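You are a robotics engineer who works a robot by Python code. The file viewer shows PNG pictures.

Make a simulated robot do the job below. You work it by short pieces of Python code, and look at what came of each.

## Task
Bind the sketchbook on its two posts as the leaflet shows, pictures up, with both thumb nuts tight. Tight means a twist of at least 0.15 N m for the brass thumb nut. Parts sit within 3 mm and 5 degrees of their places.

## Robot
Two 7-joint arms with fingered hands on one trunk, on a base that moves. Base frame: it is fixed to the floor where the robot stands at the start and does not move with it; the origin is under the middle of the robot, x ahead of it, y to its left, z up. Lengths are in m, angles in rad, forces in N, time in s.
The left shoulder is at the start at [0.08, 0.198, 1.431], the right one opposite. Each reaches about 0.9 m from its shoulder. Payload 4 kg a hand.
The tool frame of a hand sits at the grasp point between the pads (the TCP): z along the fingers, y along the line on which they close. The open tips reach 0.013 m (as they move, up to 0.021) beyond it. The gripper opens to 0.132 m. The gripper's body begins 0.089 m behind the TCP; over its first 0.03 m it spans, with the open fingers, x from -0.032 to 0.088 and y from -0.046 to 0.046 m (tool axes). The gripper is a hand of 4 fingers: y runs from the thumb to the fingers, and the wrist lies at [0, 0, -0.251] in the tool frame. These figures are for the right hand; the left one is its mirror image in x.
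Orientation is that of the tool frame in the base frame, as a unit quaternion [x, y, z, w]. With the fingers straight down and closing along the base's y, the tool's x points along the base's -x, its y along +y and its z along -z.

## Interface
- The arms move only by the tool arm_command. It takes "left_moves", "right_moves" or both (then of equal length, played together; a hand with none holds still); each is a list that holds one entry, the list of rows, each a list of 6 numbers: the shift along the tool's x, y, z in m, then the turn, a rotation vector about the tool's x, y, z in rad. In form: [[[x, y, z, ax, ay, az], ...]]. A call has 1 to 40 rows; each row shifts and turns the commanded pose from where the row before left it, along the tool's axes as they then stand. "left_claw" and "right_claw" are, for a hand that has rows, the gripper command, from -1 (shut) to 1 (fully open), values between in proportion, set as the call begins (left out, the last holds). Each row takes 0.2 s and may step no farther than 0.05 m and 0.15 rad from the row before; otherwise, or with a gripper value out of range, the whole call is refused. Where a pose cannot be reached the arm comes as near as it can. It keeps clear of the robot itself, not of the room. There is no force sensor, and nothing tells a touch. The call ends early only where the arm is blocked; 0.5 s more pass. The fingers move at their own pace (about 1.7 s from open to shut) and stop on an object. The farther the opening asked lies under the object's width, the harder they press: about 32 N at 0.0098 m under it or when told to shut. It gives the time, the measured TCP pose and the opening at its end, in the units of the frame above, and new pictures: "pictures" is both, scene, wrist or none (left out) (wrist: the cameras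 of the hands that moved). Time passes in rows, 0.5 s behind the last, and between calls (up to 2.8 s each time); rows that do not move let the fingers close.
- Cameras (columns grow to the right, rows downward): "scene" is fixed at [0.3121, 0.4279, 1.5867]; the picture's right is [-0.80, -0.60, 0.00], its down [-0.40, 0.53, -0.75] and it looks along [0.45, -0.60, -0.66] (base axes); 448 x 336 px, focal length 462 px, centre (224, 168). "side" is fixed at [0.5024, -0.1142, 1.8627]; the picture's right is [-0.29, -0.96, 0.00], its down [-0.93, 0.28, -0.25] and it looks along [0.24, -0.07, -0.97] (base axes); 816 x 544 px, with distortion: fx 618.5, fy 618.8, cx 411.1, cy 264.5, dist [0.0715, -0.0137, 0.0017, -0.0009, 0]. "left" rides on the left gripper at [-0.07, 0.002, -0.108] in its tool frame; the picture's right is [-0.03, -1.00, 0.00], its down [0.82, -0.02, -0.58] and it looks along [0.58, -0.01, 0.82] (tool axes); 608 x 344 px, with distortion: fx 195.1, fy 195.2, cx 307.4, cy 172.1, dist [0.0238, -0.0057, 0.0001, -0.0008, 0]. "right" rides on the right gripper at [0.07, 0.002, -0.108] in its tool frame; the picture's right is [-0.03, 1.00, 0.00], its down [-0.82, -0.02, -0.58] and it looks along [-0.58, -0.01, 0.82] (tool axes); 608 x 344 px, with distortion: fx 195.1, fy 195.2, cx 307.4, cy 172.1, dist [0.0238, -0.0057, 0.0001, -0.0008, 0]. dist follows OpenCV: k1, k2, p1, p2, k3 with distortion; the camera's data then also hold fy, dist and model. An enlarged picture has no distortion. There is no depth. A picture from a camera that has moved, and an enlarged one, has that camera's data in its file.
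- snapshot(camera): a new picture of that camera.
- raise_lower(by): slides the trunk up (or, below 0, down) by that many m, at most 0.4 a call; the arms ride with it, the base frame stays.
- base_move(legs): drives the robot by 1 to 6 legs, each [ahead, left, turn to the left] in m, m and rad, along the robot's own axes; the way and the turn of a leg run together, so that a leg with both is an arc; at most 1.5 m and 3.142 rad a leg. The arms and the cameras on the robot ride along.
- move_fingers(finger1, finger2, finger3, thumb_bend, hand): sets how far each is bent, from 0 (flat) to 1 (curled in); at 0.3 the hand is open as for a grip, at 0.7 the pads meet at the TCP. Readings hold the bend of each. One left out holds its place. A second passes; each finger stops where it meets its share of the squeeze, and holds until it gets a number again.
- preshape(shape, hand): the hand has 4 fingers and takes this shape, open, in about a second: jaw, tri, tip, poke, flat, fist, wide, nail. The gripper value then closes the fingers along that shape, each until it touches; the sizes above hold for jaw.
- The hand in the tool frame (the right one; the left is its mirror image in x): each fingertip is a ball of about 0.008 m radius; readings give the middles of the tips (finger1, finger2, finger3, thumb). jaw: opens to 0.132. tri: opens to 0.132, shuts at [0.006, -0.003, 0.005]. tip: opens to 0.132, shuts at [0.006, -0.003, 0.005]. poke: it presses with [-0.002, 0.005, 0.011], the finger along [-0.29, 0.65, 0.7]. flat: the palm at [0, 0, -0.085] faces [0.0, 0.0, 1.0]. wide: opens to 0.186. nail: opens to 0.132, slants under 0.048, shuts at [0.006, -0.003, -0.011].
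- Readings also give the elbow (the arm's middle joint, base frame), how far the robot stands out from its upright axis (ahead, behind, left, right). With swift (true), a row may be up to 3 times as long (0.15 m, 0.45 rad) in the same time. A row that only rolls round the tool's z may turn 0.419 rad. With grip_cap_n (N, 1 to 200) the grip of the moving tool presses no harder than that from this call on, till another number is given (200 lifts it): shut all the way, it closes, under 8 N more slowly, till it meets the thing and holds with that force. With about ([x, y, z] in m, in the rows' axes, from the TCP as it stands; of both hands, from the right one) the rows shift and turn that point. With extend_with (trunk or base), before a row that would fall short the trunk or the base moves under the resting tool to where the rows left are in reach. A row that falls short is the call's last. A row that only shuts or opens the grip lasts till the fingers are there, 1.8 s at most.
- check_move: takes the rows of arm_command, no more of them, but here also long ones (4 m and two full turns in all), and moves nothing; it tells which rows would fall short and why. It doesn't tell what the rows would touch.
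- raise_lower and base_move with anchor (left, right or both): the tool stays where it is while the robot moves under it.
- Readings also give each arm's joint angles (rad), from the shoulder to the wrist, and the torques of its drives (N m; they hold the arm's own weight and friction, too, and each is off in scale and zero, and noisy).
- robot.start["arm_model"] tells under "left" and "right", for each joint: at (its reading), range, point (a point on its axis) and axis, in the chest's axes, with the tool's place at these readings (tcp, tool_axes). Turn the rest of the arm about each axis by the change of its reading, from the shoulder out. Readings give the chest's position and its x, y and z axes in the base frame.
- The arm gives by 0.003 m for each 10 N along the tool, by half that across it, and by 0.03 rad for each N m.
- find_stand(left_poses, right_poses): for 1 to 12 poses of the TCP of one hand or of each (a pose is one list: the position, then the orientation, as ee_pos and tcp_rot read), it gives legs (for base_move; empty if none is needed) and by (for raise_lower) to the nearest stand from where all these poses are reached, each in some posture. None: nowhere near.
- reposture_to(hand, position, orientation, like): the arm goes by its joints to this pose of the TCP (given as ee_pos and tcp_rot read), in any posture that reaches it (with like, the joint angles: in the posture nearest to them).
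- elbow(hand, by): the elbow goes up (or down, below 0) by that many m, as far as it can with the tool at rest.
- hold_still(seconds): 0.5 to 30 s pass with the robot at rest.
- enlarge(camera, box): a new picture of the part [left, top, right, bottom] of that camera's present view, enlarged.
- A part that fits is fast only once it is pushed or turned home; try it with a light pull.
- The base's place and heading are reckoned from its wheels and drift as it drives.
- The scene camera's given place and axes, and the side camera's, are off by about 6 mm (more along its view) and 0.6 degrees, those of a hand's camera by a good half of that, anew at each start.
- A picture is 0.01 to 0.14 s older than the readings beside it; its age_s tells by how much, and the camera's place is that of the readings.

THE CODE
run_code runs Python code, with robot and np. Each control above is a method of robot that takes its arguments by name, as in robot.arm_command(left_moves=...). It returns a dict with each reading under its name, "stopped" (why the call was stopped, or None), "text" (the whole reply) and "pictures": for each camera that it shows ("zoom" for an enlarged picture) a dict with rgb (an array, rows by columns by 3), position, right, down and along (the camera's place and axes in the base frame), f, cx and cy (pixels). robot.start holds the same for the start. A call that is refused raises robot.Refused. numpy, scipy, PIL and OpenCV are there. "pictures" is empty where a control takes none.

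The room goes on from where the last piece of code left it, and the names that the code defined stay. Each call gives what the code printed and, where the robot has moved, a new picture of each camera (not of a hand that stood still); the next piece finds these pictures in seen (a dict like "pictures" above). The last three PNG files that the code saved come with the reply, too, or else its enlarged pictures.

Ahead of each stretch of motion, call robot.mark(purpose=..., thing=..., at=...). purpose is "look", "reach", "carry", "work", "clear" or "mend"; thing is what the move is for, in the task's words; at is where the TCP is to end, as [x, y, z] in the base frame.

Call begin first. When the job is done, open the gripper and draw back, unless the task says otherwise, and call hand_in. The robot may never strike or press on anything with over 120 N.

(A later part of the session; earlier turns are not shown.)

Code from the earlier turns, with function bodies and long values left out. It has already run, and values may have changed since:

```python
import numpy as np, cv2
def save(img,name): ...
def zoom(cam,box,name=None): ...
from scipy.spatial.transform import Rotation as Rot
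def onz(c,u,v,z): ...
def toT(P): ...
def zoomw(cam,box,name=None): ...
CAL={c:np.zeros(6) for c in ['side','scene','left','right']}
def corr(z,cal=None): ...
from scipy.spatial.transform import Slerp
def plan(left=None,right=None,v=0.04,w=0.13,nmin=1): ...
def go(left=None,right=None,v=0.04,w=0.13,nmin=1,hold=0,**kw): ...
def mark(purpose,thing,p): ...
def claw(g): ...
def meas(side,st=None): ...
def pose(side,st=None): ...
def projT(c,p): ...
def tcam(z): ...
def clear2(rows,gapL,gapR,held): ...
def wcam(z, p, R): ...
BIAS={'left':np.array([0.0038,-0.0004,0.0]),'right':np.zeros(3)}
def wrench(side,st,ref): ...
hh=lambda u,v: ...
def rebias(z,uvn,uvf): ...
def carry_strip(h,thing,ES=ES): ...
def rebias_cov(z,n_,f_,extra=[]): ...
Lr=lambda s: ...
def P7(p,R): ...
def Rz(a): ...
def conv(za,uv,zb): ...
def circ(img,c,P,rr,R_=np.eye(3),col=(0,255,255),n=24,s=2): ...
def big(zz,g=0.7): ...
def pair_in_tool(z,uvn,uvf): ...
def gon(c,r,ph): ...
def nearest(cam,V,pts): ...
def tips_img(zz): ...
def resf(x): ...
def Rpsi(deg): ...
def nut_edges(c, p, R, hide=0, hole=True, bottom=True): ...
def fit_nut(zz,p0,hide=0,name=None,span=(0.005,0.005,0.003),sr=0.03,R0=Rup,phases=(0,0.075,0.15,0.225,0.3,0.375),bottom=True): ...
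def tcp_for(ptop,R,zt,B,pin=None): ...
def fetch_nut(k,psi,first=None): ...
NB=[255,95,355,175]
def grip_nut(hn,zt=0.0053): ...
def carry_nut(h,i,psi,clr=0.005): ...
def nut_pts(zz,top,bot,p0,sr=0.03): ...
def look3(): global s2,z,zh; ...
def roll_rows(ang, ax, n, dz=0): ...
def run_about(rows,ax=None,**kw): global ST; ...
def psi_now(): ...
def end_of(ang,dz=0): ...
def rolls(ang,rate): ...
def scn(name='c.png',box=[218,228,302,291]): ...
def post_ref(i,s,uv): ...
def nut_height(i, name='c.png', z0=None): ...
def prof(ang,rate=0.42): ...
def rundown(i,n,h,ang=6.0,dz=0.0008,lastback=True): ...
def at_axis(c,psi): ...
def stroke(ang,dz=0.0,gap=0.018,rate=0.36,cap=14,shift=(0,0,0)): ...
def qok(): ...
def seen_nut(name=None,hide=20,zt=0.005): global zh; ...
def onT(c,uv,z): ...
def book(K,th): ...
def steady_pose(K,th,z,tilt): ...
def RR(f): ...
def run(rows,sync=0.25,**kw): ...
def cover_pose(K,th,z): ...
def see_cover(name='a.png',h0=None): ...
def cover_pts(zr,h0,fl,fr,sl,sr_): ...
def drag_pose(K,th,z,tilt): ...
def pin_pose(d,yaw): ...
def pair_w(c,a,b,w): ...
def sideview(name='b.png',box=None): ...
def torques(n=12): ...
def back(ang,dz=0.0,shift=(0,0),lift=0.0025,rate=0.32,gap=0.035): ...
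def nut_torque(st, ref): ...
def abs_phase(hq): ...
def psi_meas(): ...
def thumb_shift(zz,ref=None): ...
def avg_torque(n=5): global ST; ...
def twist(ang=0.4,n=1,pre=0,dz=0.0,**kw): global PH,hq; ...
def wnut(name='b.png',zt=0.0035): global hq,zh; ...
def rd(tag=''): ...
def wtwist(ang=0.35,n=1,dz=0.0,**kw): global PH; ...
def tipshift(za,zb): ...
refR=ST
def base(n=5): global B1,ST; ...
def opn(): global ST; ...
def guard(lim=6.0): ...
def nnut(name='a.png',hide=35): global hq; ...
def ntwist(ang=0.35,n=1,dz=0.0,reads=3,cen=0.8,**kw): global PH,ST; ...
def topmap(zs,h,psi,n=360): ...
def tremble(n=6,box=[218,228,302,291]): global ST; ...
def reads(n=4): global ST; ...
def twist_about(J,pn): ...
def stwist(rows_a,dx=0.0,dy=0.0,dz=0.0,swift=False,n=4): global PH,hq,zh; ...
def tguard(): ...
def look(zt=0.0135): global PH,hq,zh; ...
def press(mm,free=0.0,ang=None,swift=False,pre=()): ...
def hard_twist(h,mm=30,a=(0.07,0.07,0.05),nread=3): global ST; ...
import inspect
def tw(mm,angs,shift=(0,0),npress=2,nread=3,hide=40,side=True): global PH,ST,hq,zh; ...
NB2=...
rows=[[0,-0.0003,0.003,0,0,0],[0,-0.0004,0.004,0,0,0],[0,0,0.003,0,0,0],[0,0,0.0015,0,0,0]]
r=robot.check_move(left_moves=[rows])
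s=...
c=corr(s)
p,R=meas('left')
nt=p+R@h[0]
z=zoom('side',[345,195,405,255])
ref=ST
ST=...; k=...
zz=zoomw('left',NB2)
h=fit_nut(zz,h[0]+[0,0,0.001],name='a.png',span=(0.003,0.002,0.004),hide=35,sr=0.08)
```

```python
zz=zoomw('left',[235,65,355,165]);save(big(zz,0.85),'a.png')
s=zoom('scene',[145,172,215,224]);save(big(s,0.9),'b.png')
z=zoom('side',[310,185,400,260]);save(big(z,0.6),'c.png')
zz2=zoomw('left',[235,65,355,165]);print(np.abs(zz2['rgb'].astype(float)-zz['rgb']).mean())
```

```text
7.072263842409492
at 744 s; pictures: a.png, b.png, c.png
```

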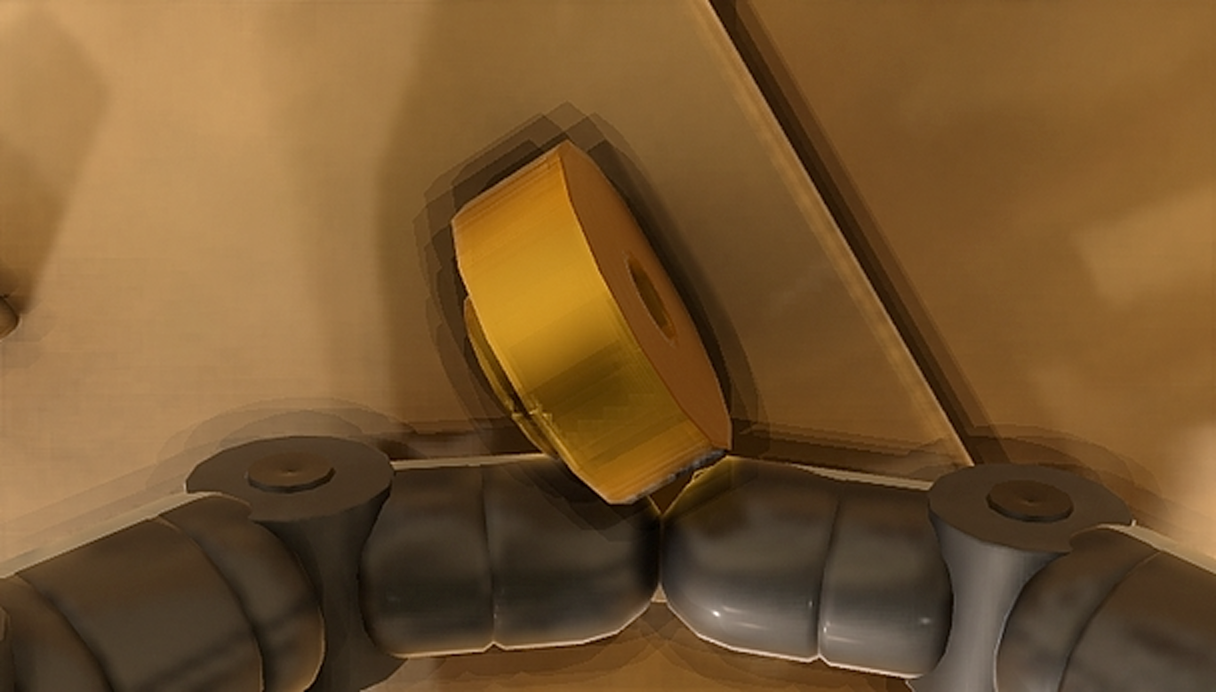

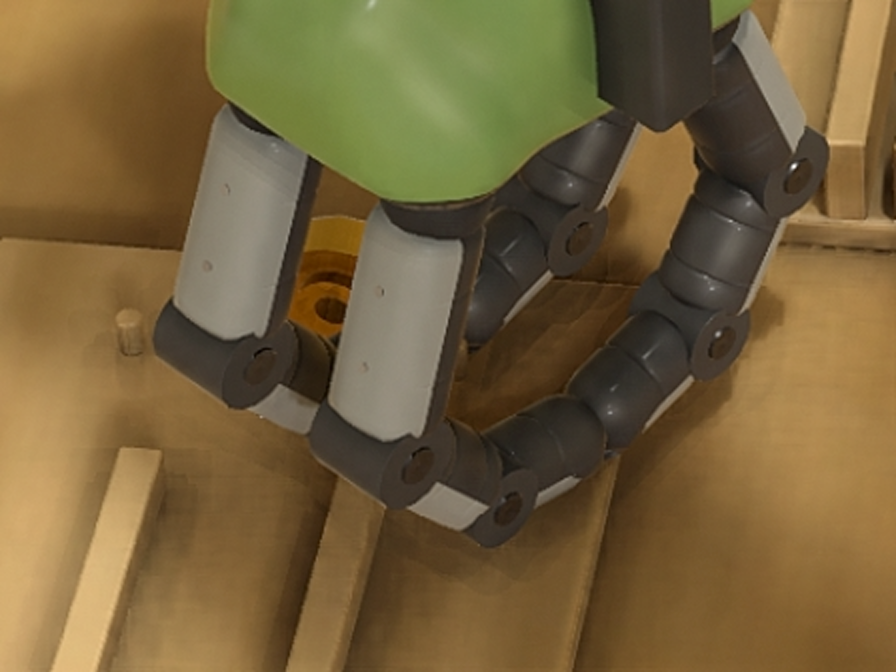

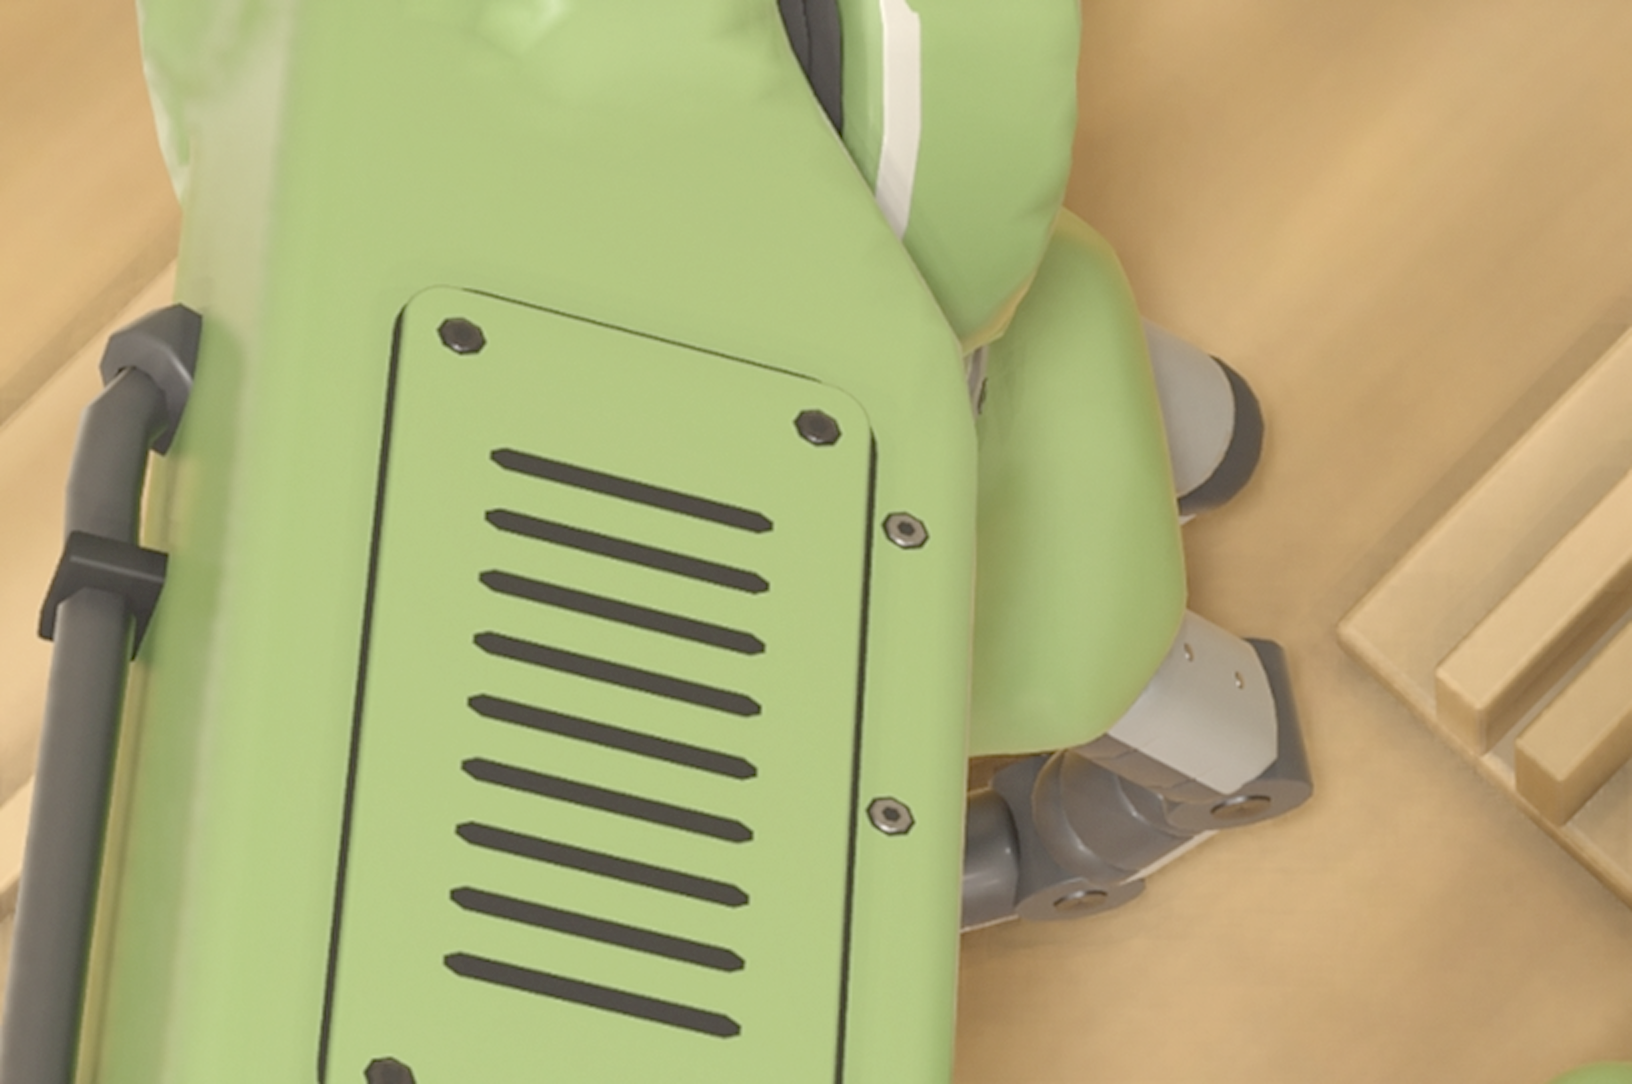

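```python
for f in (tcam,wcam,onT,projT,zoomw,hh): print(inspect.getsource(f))
print(CAL)
c=tcam(zz);p,R=meas('left')
for nm,uv in (('hole',(652,295)),('far',(568,140)),('near',(730,447)),('bfar',(453,220)),('bnear',(613,502))):
    q=np.array(onT(c,*hh(*uv),-0.0136));print(nm,(q*1000).round(1),(p+R@q).round(4))
print(wrench('right',ST,refR).round(1))
```

```text
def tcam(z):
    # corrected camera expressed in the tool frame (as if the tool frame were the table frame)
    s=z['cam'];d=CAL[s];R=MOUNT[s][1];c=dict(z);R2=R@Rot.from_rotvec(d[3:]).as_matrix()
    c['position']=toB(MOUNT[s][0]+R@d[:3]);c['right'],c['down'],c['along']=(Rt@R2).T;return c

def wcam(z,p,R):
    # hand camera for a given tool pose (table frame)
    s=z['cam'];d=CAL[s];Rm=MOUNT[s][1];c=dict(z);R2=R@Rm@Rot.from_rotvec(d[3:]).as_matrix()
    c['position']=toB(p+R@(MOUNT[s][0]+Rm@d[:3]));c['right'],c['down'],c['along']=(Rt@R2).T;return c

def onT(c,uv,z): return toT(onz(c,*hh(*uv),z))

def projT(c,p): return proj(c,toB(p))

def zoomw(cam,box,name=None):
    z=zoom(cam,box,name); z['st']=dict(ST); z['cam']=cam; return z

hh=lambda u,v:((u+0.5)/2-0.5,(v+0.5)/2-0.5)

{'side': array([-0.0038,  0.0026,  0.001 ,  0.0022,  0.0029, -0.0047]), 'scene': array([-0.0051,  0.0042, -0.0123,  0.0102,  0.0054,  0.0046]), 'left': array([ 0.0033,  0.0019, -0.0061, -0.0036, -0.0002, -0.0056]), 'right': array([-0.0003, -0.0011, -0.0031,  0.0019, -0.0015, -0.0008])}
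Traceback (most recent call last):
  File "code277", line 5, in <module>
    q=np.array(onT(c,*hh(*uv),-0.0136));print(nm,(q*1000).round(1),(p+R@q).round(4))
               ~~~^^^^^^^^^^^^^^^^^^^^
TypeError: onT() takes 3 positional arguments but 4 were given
at 744 s; pictures: none, as the robot has not moved
```

```python
c=tcam(zz);p,R=meas('left');Q={}
for nm,uv in (('hole',(652,295)),('far',(568,140)),('near',(730,447)),('bfar',(453,220)),('bnear',(613,502))):
    q=np.array(onT(c,uv,-0.0136));Q[nm]=p+R@q;print(nm,(q*1000).round(1),Q[nm].round(4))
print(wrench('right',ST,refR).round(1),p,pose('left')[0])
full=robot.snapshot(camera='right')['pictures']['right']['rgb'];save(cv2.resize(full,None,fx=2,fy=2,interpolation=cv2.INTER_CUBIC),'a.png')
```

```text
hole [-40.6   1.4 -13.6] [ 0.2015 -0.2027  0.8405]
far [-51.    7.3 -13.6] [ 0.2135 -0.2039  0.8405]
near [-28.9  -4.9 -13.6] [ 0.1884 -0.2012  0.8404]
bfar [-45.4  15.6 -13.6] [ 0.2137 -0.1939  0.8405]
bnear [-23.9   4.3 -13.6] [ 0.1895 -0.1908  0.8404]
[3.  1.3 7.3] [ 0.1675 -0.1807  0.8267] [ 0.1626 -0.1791  0.8287]
at 747 s; pictures: a.png
```

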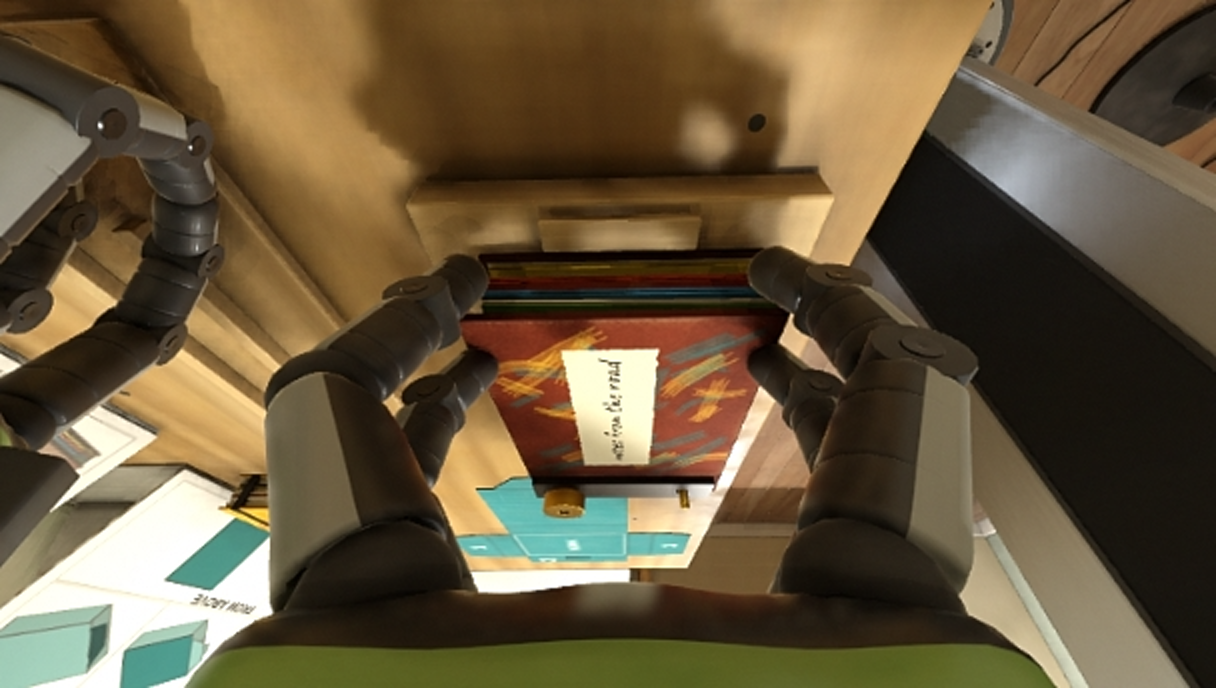

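```python
pl,Rl=pose('left');pr,Rr=pose('right');print(pr,meas('right')[0],np.round(Rr,2))
def Rphi(deg):
    a=np.radians(deg);return np.array([[np.cos(a),np.sin(a),0],[np.sin(a),-np.cos(a),0],[0,0,-1.]])
L=[[0.]*6]*3+[[0.002,0,-0.003,0,0,0],[0.002,0,-0.008,0,0,0],[0.001,0,-0.013,0,0,0],[0,0,-0.016,0,0,0],[0,0,-0.012,0,0,0]]
up=Rr.T@np.array([0,0,1.])
Rw=[[*(up*d),0,0,0] for d in (0.002,0.002,0.002,0.002,0.005,0.009,0.011,0.008)]
Rw=[[float(v) for v in r] for r in Rw]
mark('mend','brass thumb nut',pl+[0,0,0.048])
run({'left':L,'right':Rw},sync=0,left_claw=claw(0.012),right_claw=claw(0.12),grip_cap_n=14)
print(ST['left_fingertips'],ST['right_fingertips'])
zz=zoomw('left',[235,45,355,145]);save(big(zz,0.85),'a.png');s=scn('b.png')
```

```text
[-0.0023 -0.1402  0.876 ] [ 0.0001 -0.1411  0.8792] [[ 0.01 -1.   -0.  ]
 [-0.97 -0.01  0.24]
 [-0.24 -0.   -0.97]]
left p [ 0.159  -0.1768  0.8737] d [ 0.5 -0.5 -7. ] dR [0.06 0.1  0.11] gap 0.0124 q [-0.593, 0.588, 0.201, 0.677, 2.597, 1.765, -1.915]
right p [ 0.0005 -0.1418  0.9171] d [ 2.8 -1.6  0.1] dR [-0.01  0.06 -0.38] gap 0.1203 q [-0.113, -0.644, 0.988, 1.391, 2.62, 2.185, -0.833]
[[-0.0184, 0.0138, -0.0109], [0.0184, 0.0142, -0.011], [0.0176, -0.0135, -0.011], [-0.0182, -0.0136, -0.0116]] [[0.0171, 0.0681, 0.0063], [-0.0184, 0.0678, 0.0053], [-0.0188, -0.0694, 0.0047], [0.0179, -0.0683, 0.005]]
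at 749 s; pictures: scene, right, left, side, a.png, b.png
```

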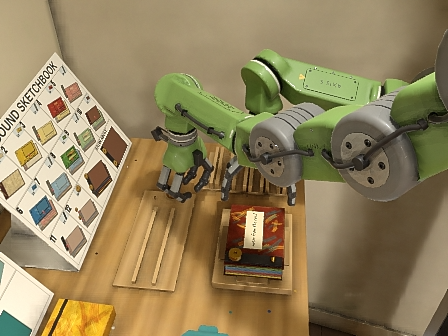

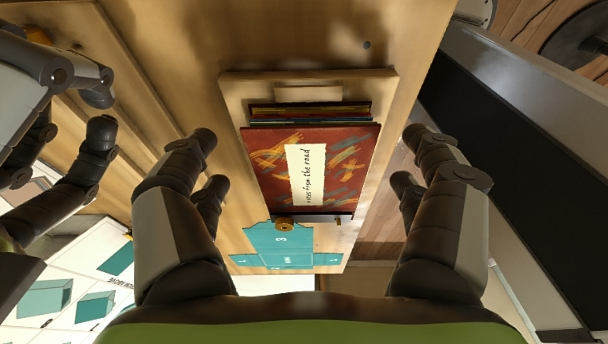

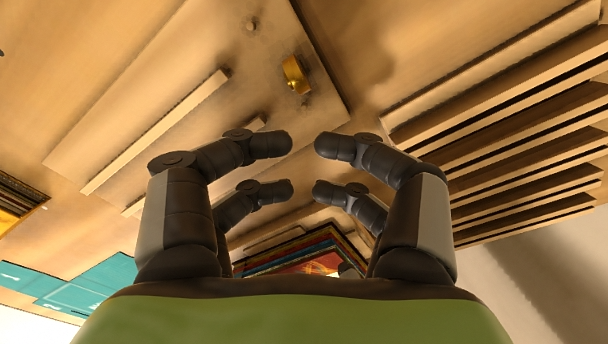

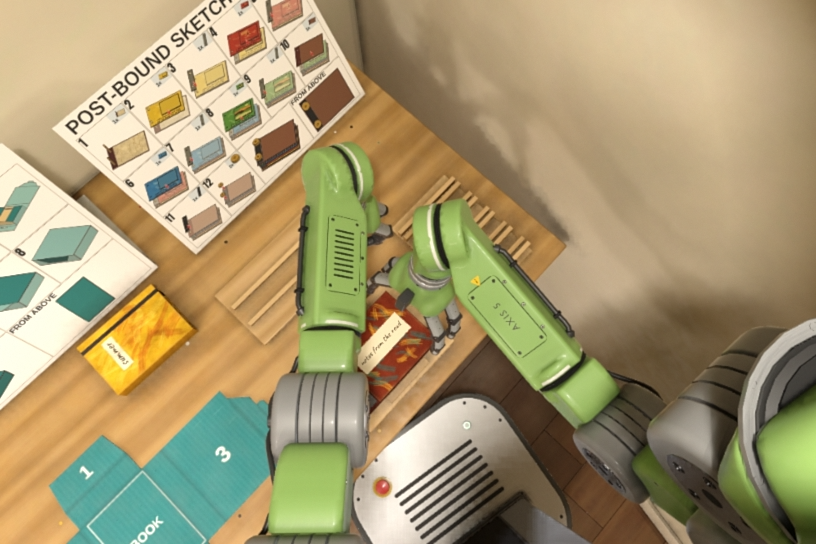

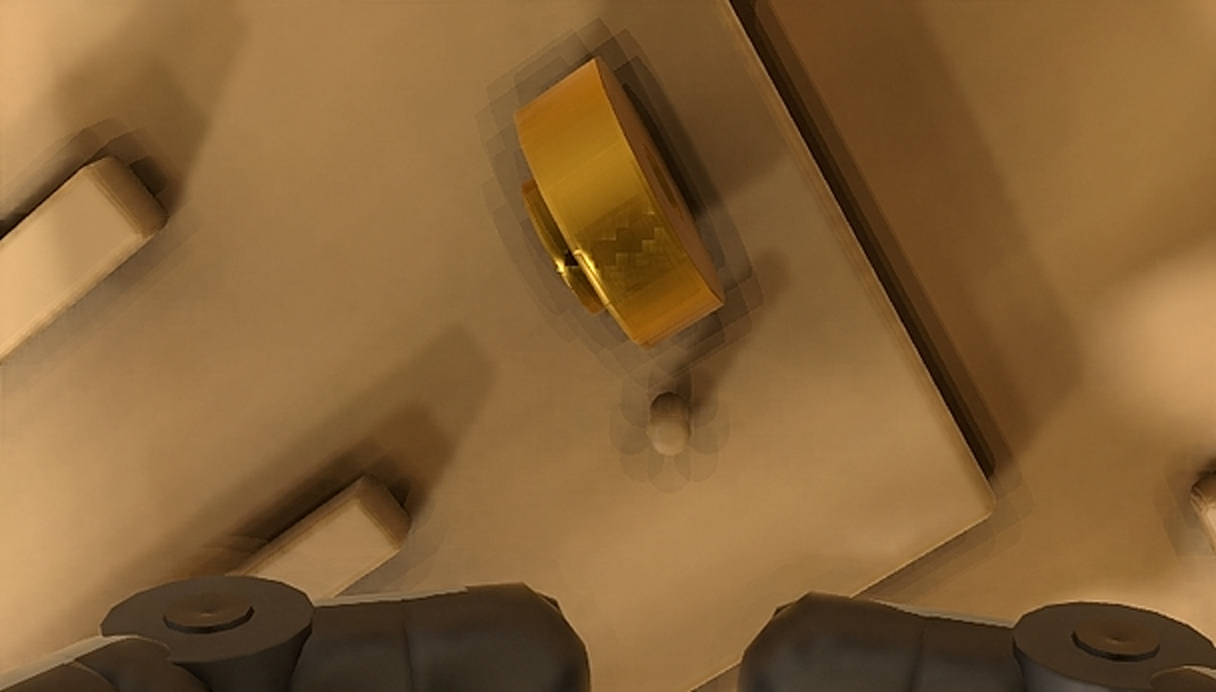

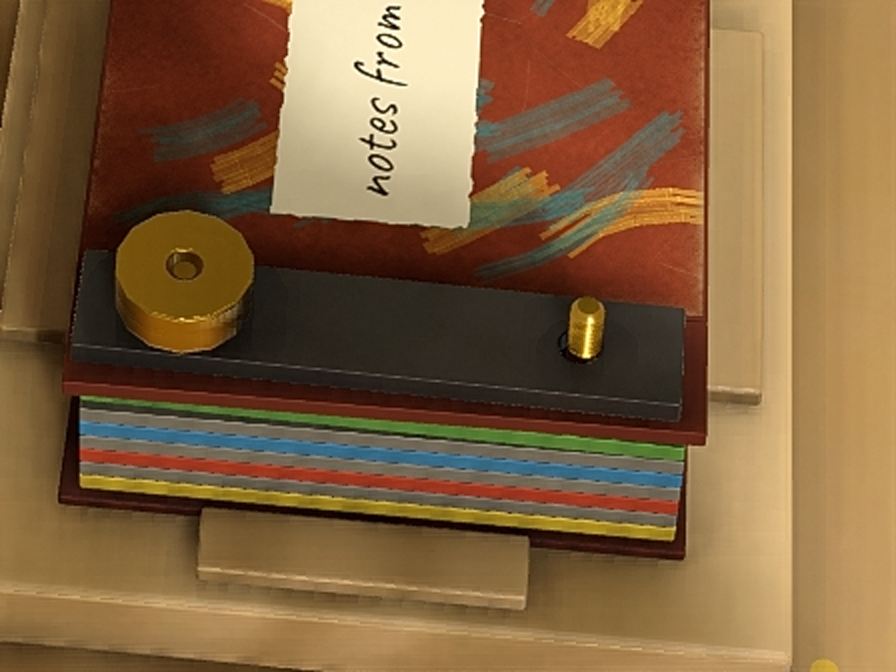

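```python
sd=robot.snapshot(camera='side')['pictures']['side'];sd['cam']='side';c=corr(sd)
for nm,uv,z_ in (('jig nl',(372,431),0.8337),('jig nr',(453,341),0.8337),('tray',(215,297),0.8255),('tray',(266,344),0.8255),('tray',(375,233),0.8255),('tray',(330,187),0.8255),('card',(218,391),0.824),('card',(265,403),0.824),('card',(281,440),0.824),('yellow',(197,329),0.84),('leaf',(196,252),0.825),('leaf',(365,93),0.825),('tab corner',(565,245),0.8225),('tab',(357,64),0.8225)):
    print(nm,toT(onz(c,*uv,z_)).round(3))
sc_=robot.snapshot(camera='scene')['pictures']['scene'];sc_['cam']='scene';c=corr(sc_)
for nm,uv,z_ in (('jig',(211,286),0.8337),('jig',(292,290),0.8337),('jig',(217,207),0.8337),('tray',(113,285),0.8255),('tray',(174,291),0.8255),('tray',(196,193),0.8255)): print(nm,toT(onz(c,*uv,z_)).round(3))
c=wcam(zz,*meas('left'))
for nm,uv in (('far',(597,58)),('near',(723,305)),('bfar',(516,113)),('bnear',(643,346)),('hub a',(523,187)),('hub b',(593,314))): print(nm,onT(c,uv,0.8405).round(4))
print('peg top',onT(c,(670,432),0.836).round(4),'peg foot',onT(c,(668,411),0.828).round(4))
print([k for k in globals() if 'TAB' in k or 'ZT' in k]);print(BIAS)
```

```text
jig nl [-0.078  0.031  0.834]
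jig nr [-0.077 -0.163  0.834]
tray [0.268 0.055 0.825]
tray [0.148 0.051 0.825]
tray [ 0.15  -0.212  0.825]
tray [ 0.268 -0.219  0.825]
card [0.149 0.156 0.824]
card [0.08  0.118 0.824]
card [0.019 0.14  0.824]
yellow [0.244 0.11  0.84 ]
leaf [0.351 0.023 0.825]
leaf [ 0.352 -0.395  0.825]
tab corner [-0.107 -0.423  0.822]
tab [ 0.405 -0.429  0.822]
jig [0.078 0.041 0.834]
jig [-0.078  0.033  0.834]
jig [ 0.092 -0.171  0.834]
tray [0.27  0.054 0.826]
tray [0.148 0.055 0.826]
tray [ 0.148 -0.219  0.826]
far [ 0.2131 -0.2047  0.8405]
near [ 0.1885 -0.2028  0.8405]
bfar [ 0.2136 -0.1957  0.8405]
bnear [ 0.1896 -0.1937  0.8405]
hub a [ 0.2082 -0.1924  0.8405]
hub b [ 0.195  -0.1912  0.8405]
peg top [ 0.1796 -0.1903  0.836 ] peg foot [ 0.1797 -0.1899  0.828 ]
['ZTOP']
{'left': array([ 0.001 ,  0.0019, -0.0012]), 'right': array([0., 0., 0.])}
at 749 s; pictures: none, as the robot has not moved
```

```python
for s_ in('left','right'):
    pm,Rm_=meas(s_);print(s_,pose(s_)[0],pm)
pl,Rl=pose('left');pr,Rr=pose('right')
NE=np.array([0.2013,-0.1977,0.8400]);PH0=-4.6;Rg=Rphi(PH0)
t=NE-Rg@np.array([0.018,0,0.005])+[0,0,0.036]
Sm=Slerp([0,1],Rot.from_matrix([Rr,Rg]))
wl=[([0.155,-0.13,0.91],Rpsi(-28)),([0.135,0.0,0.94],Rpsi(0)),([0.11,0.11,0.95],Rpsi(25)),([0.11,0.111,0.95],Rpsi(25),0.0003)]
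wr=[(pr+[0,0,0.004],Rr,0.0012),([0.06,-0.16,0.925],Sm(0.35).as_matrix()),([0.16,-0.19,0.91],Sm(0.9).as_matrix()),(t,Rg,0.015)]
rows=plan(left=wl,right=wr,w=0.14);clear2(rows,0.012,0.09,None);print(len(rows['left']))
r=robot.check_move(left_moves=[rows['left']],right_moves=[rows['right']]);print(r['text'][:300])
r=robot.check_move(right_moves=[plan(right=wr+[(t-[0,0,0.045],Rg)])['right']]);print(r['text'][:300])
```

```text
left [ 0.1586 -0.1763  0.8807] [ 0.159  -0.1768  0.8737]
right [-0.0023 -0.1402  0.917 ] [ 0.0005 -0.1418  0.9171]
hand-hand 0.036 left-rack 0.015 right-rack -0.011 right-wall 0.202
 posts [0.096 0.103 0.106 0.109 0.109 0.109 0.109 0.109 0.109 0.109 0.109 0.109 0.109 0.109] 0.07763652563429607
18
every row is in reach
left fingertips at the last pose, as now bent (base frame): [[0.631, 0.134, 0.956], [0.611, 0.104, 0.956], [0.634, 0.088, 0.956], [0.654, 0.118, 0.956]]
right fingertips at the last pose, as now bent (base frame): [[0.9, -0.171, 0.875], [0.867, -0.186, 0.876], [0.808, -0.063, 0
right hand would fall short: row 10, 11, 12, 13, 14, 15, 16, 17, 18, 19, 20 (row 10: the arm would meet the other arm; short by 0.016 m and 0.122 rad; the last pose is in reach with the trunk moved by -0.35 m; with extend_with the robot looks for a place from which the rows are in reach)
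right finge
at 749 s; pictures: scene, side
```

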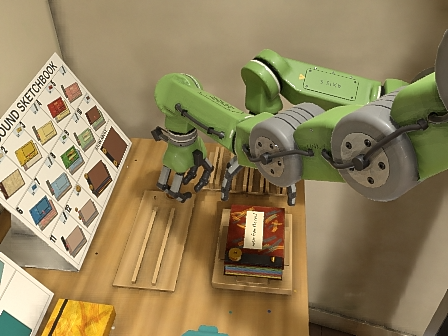

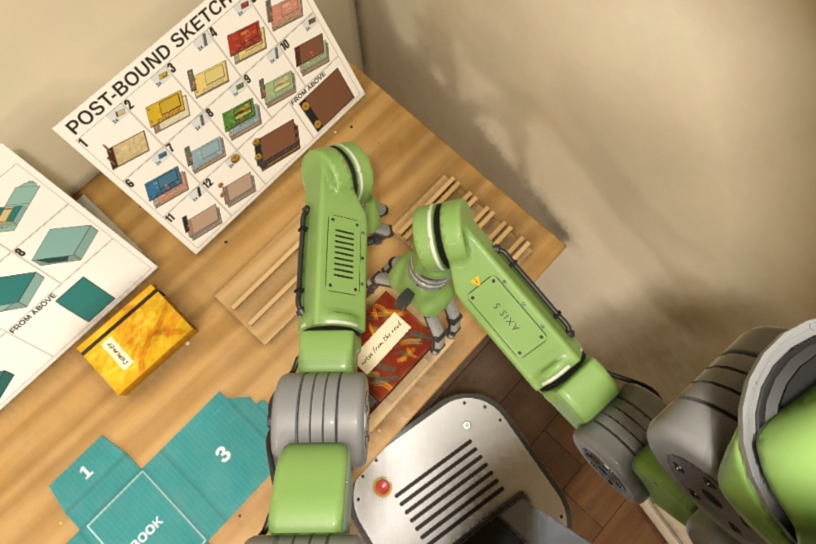

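```python
mark('mend','brass thumb nut',t-[0,0,0.036])
run(rows,sync=0,right_claw=claw(0.030),grip_cap_n=14);print(ST['right_fingertips'])
r=robot.check_move(right_moves=[[[0,0,0.02,0,0,0],[0,0,0.022,0,0,0]]]);print(r['text'][:120])
zz=zoomw('right',[245,70,365,170]);save(big(zz,0.85),'a.png')
```

```text
left p [0.1085 0.111  0.945 ] d [-1.5  0.  -5. ] dR [ 0.22 -0.13  0.24] gap 0.0123 q [-0.099, -0.384, 0.78, 1.51, 2.19, 2.45, -1.763]
right p [ 0.184  -0.198   0.8807] d [ 0.6 -1.7 -0.3] dR [-0.22  0.07 -0.29] gap 0.03 q [-0.162, 0.136, 0.752, 0.637, 2.552, 1.845, -2.121]
[[0.0179, 0.0216, 0.0046], [-0.0179, 0.0236, 0.005], [-0.018, -0.023, 0.0049], [0.018, -0.023, 0.005]]
every row is in reach
right fingertips at the last pose, as now bent (base frame): [[0.88, -0.13, 0.833], [0.848, -0.146
at 754 s; pictures: scene, right, left, side, a.png
```

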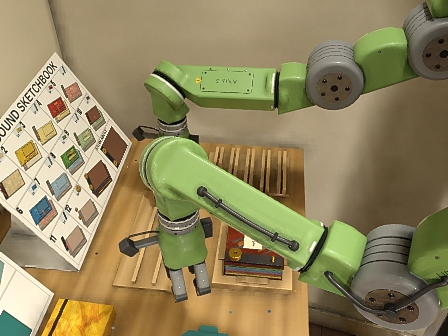

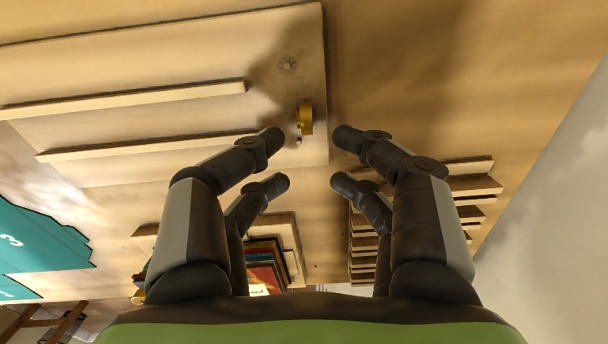

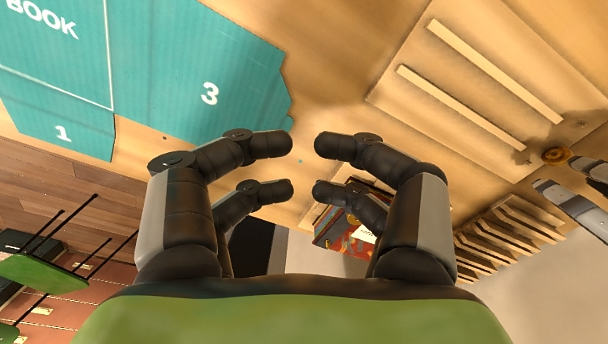

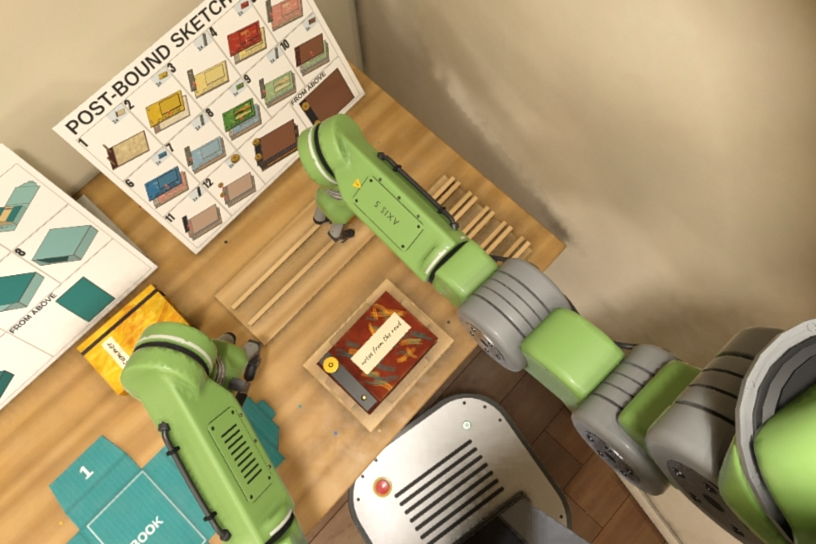

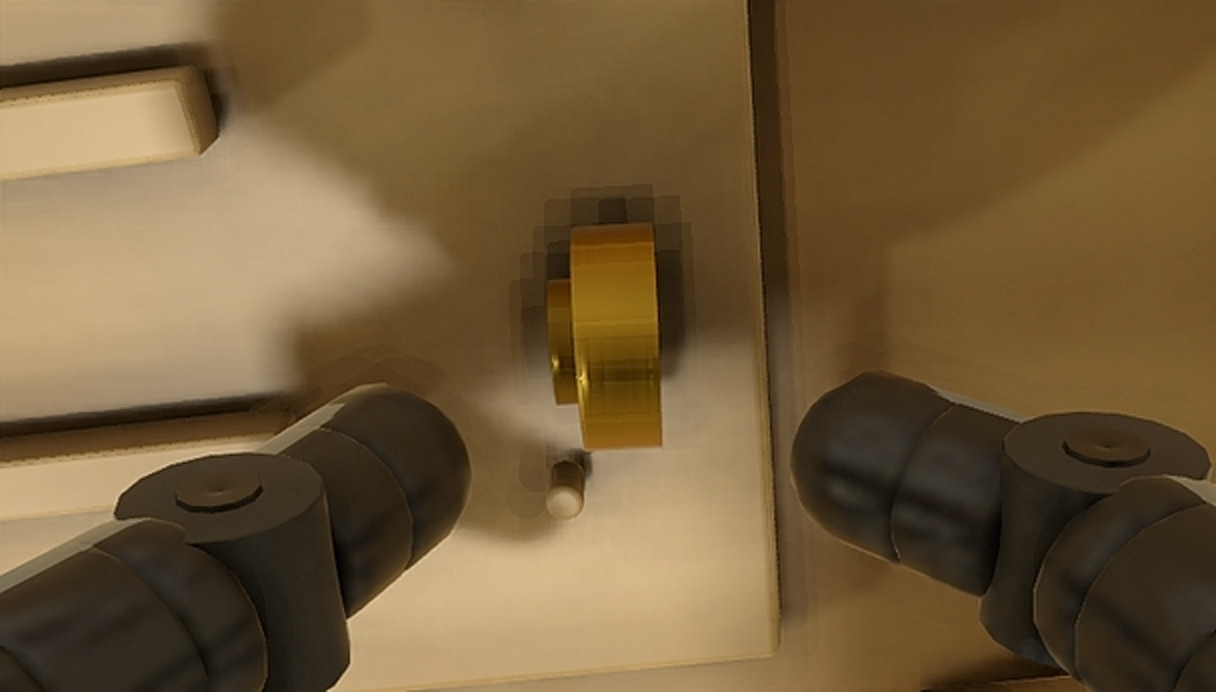

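```python
from scipy.optimize import least_squares
def edge_nut(zz,far,near,hubx,zg):
    # far/near: (left,right) corner pixels of the disc's two ends; hubx: a pixel on the hub's face at mid height
    c=tcam(zz);o=toT(c['position'])
    def ray_(uv):
        q=onT(c,uv,zg);d=q-o;return d/np.linalg.norm(d)
    df=ray_(np.mean(far,0));dn=ray_(np.mean(near,0));half=0.5*np.arccos(df@dn);m=(df+dn)/np.linalg.norm(df+dn)
    cen=o+m*0.0124/np.sin(half);a=onT(c,np.mean(far,0),cen[2])-onT(c,np.mean(near,0),cen[2])
    print('disc centre',(cen*1000).round(1),'yaw %.1f'%np.degrees(np.arctan2(a[1],a[0])),'hub face',(onT(c,hubx,cen[2])*1000).round(1),'thick',np.linalg.norm(onT(c,far[0],cen[2])-onT(c,far[1],cen[2])).round(4))
    return cen
cen=edge_nut(zz,[(572,228),(653,223)],[(584,449),(662,446)],(549,342),0.04)
p,R=meas('right');print(p+R@cen)
c=tcam(zz)
for f in ST['right_fingertips']: print(f,((projT(c,np.array(f))+0.5)*2-0.5).round(0))
```

```text
disc centre [16.7 -0.5 43.6] yaw -1.0 hub face [16.5 -8.5 43.6] thick 0.009
[ 0.2005 -0.199   0.837 ]
[0.0179, 0.0216, 0.0046] [857. 471.]
[-0.0179, 0.0236, 0.005] [850. 775.]
[-0.018, -0.023, 0.0049] [416. 785.]
[0.018, -0.023, 0.005] [372. 479.]
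at 754 s; pictures: none, as the robot has not moved
```

```python
p,R=pose('right');t=p+R@np.array([-0.0022,-0.0028,0.0372]);ref=ST
mark('reach','brass thumb nut',t);go(right=[(t,R)],v=0.012,sync=0);print(wrench('right',ST,ref).round(1),ST['right_fingertips'])
zz=zoomw('right',NB);save(big(zz,0.85),'a.png')
z2=zoomw('left',[520,132,600,182]);save(big(z2,0.7),'b.png')
```

```text
right p [ 0.1843 -0.1948  0.844 ] d [ 2.9 -1.5  0.2] dR [-0.29  0.21 -0.29] gap 0.03 q [-0.169, 0.206, 0.623, 0.597, 2.613, 1.712, -2.054]
[-1.2  0.8  1.2] [[0.0179, 0.0216, 0.0046], [-0.0179, 0.0236, 0.005], [-0.018, -0.023, 0.0049], [0.018, -0.023, 0.005]]
at 756 s; pictures: scene, right, side, a.png, b.png
```

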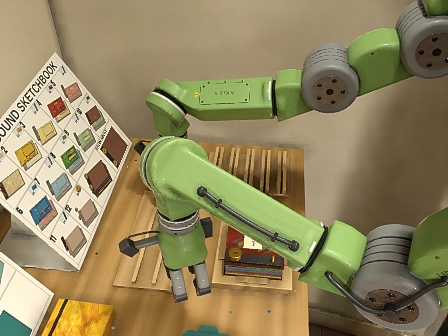

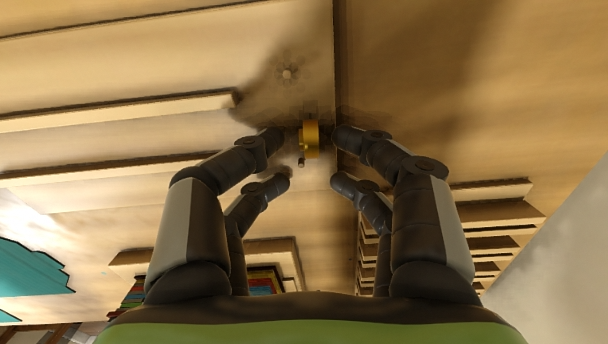

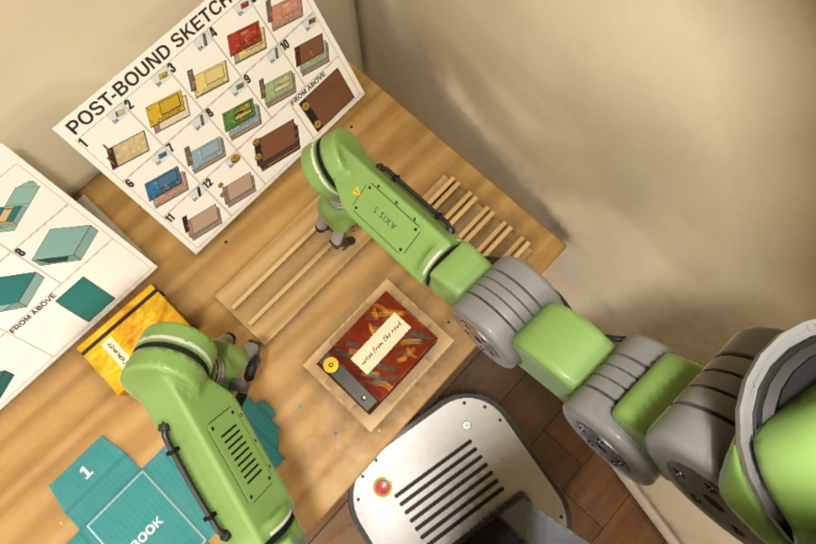

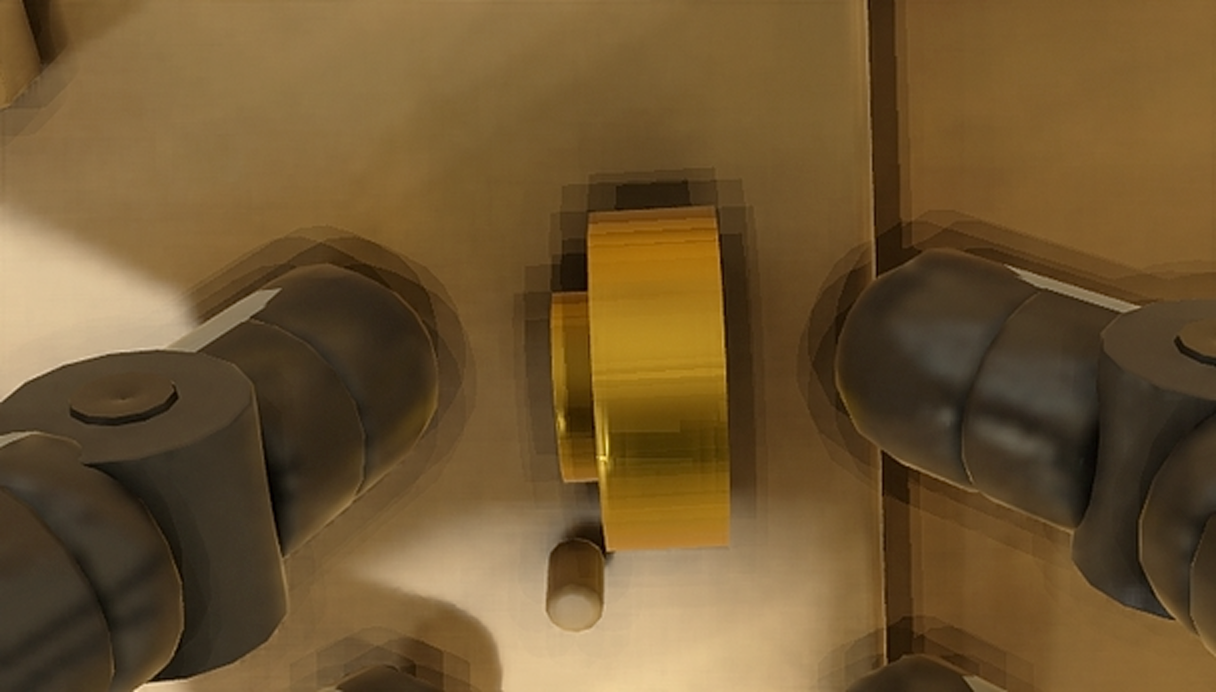

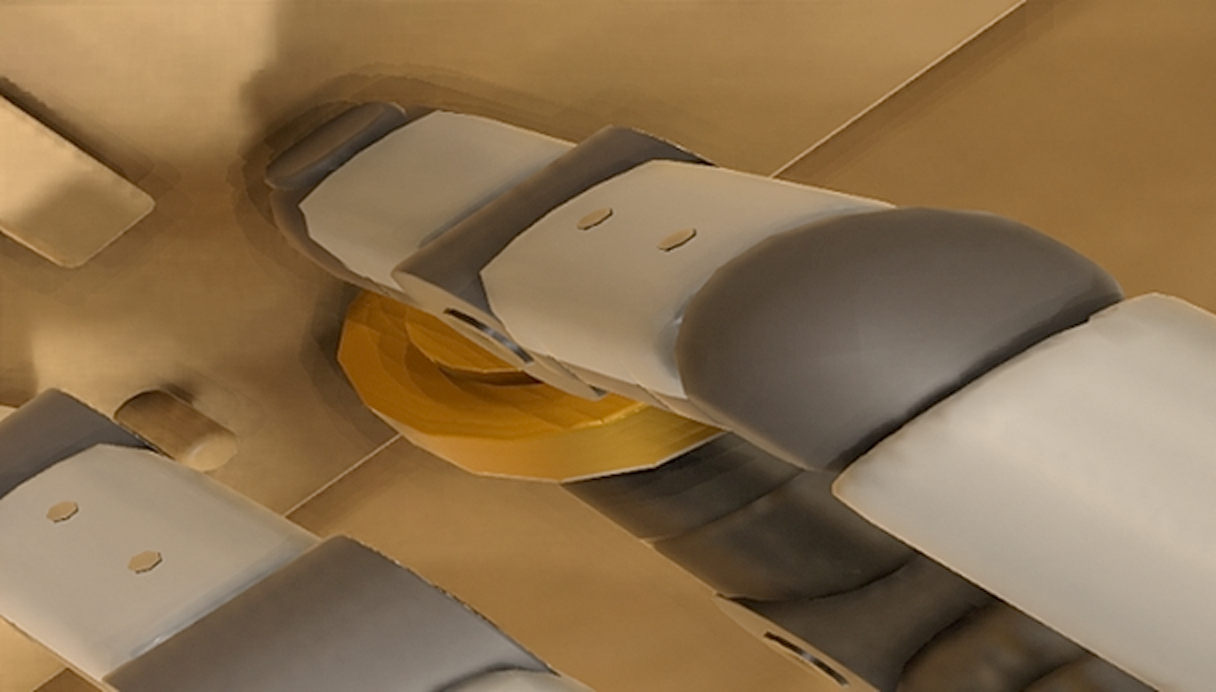

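```python
cen=edge_nut(zz,[(589,212),(717,206)],[(607,550),(729,546)],(555,387),0.005)
d=cen-np.array([0.0188,0,0.0053]);d[1]=0;print(d)
if np.linalg.norm(d)<0.003:
    p,R=pose('right');mark('reach','brass thumb nut',meas('right')[0]+R@d)
    run({'right':[[float(d[0]),0,float(d[2]),0,0,0]]},sync=0)
    zz=zoomw('right',NB);save(big(zz,0.85),'a.png')
    ref=ST;run({'right':[[0.]*6]},sync=0,right_claw=claw(0.008),grip_cap_n=6);print(ST['right_fingertips'],wrench('right',ST,ref).round(1))
    zz=zoomw('right',NB);save(big(zz,0.85),'b.png')
```

```text
disc centre [17.2  2.7  5.7] yaw -1.5 hub face [16.9 -5.2  5.7] thick 0.009
[-0.0016  0.      0.0004]
right p [ 0.1802 -0.1947  0.8433] d [ 0.4 -1.5 -0.1] dR [-0.22  0.07 -0.29] gap 0.03 q [-0.171, 0.194, 0.63, 0.604, 2.613, 1.712, -2.053]
right p [ 0.1802 -0.1948  0.8435] d [ 0.4 -1.7  0.1] dR [-0.22  0.07 -0.29] gap 0.0094 q [-0.169, 0.195, 0.63, 0.604, 2.613, 1.712, -2.053]
[[0.0183, 0.0122, 0.0051], [-0.0179, 0.0065, 0.0029], [-0.0175, -0.0074, 0.0031], [0.0186, -0.0122, 0.0043]] [-0.4 -0.3  0.8]
at 758 s; pictures: scene, right, side, a.png, b.png
```

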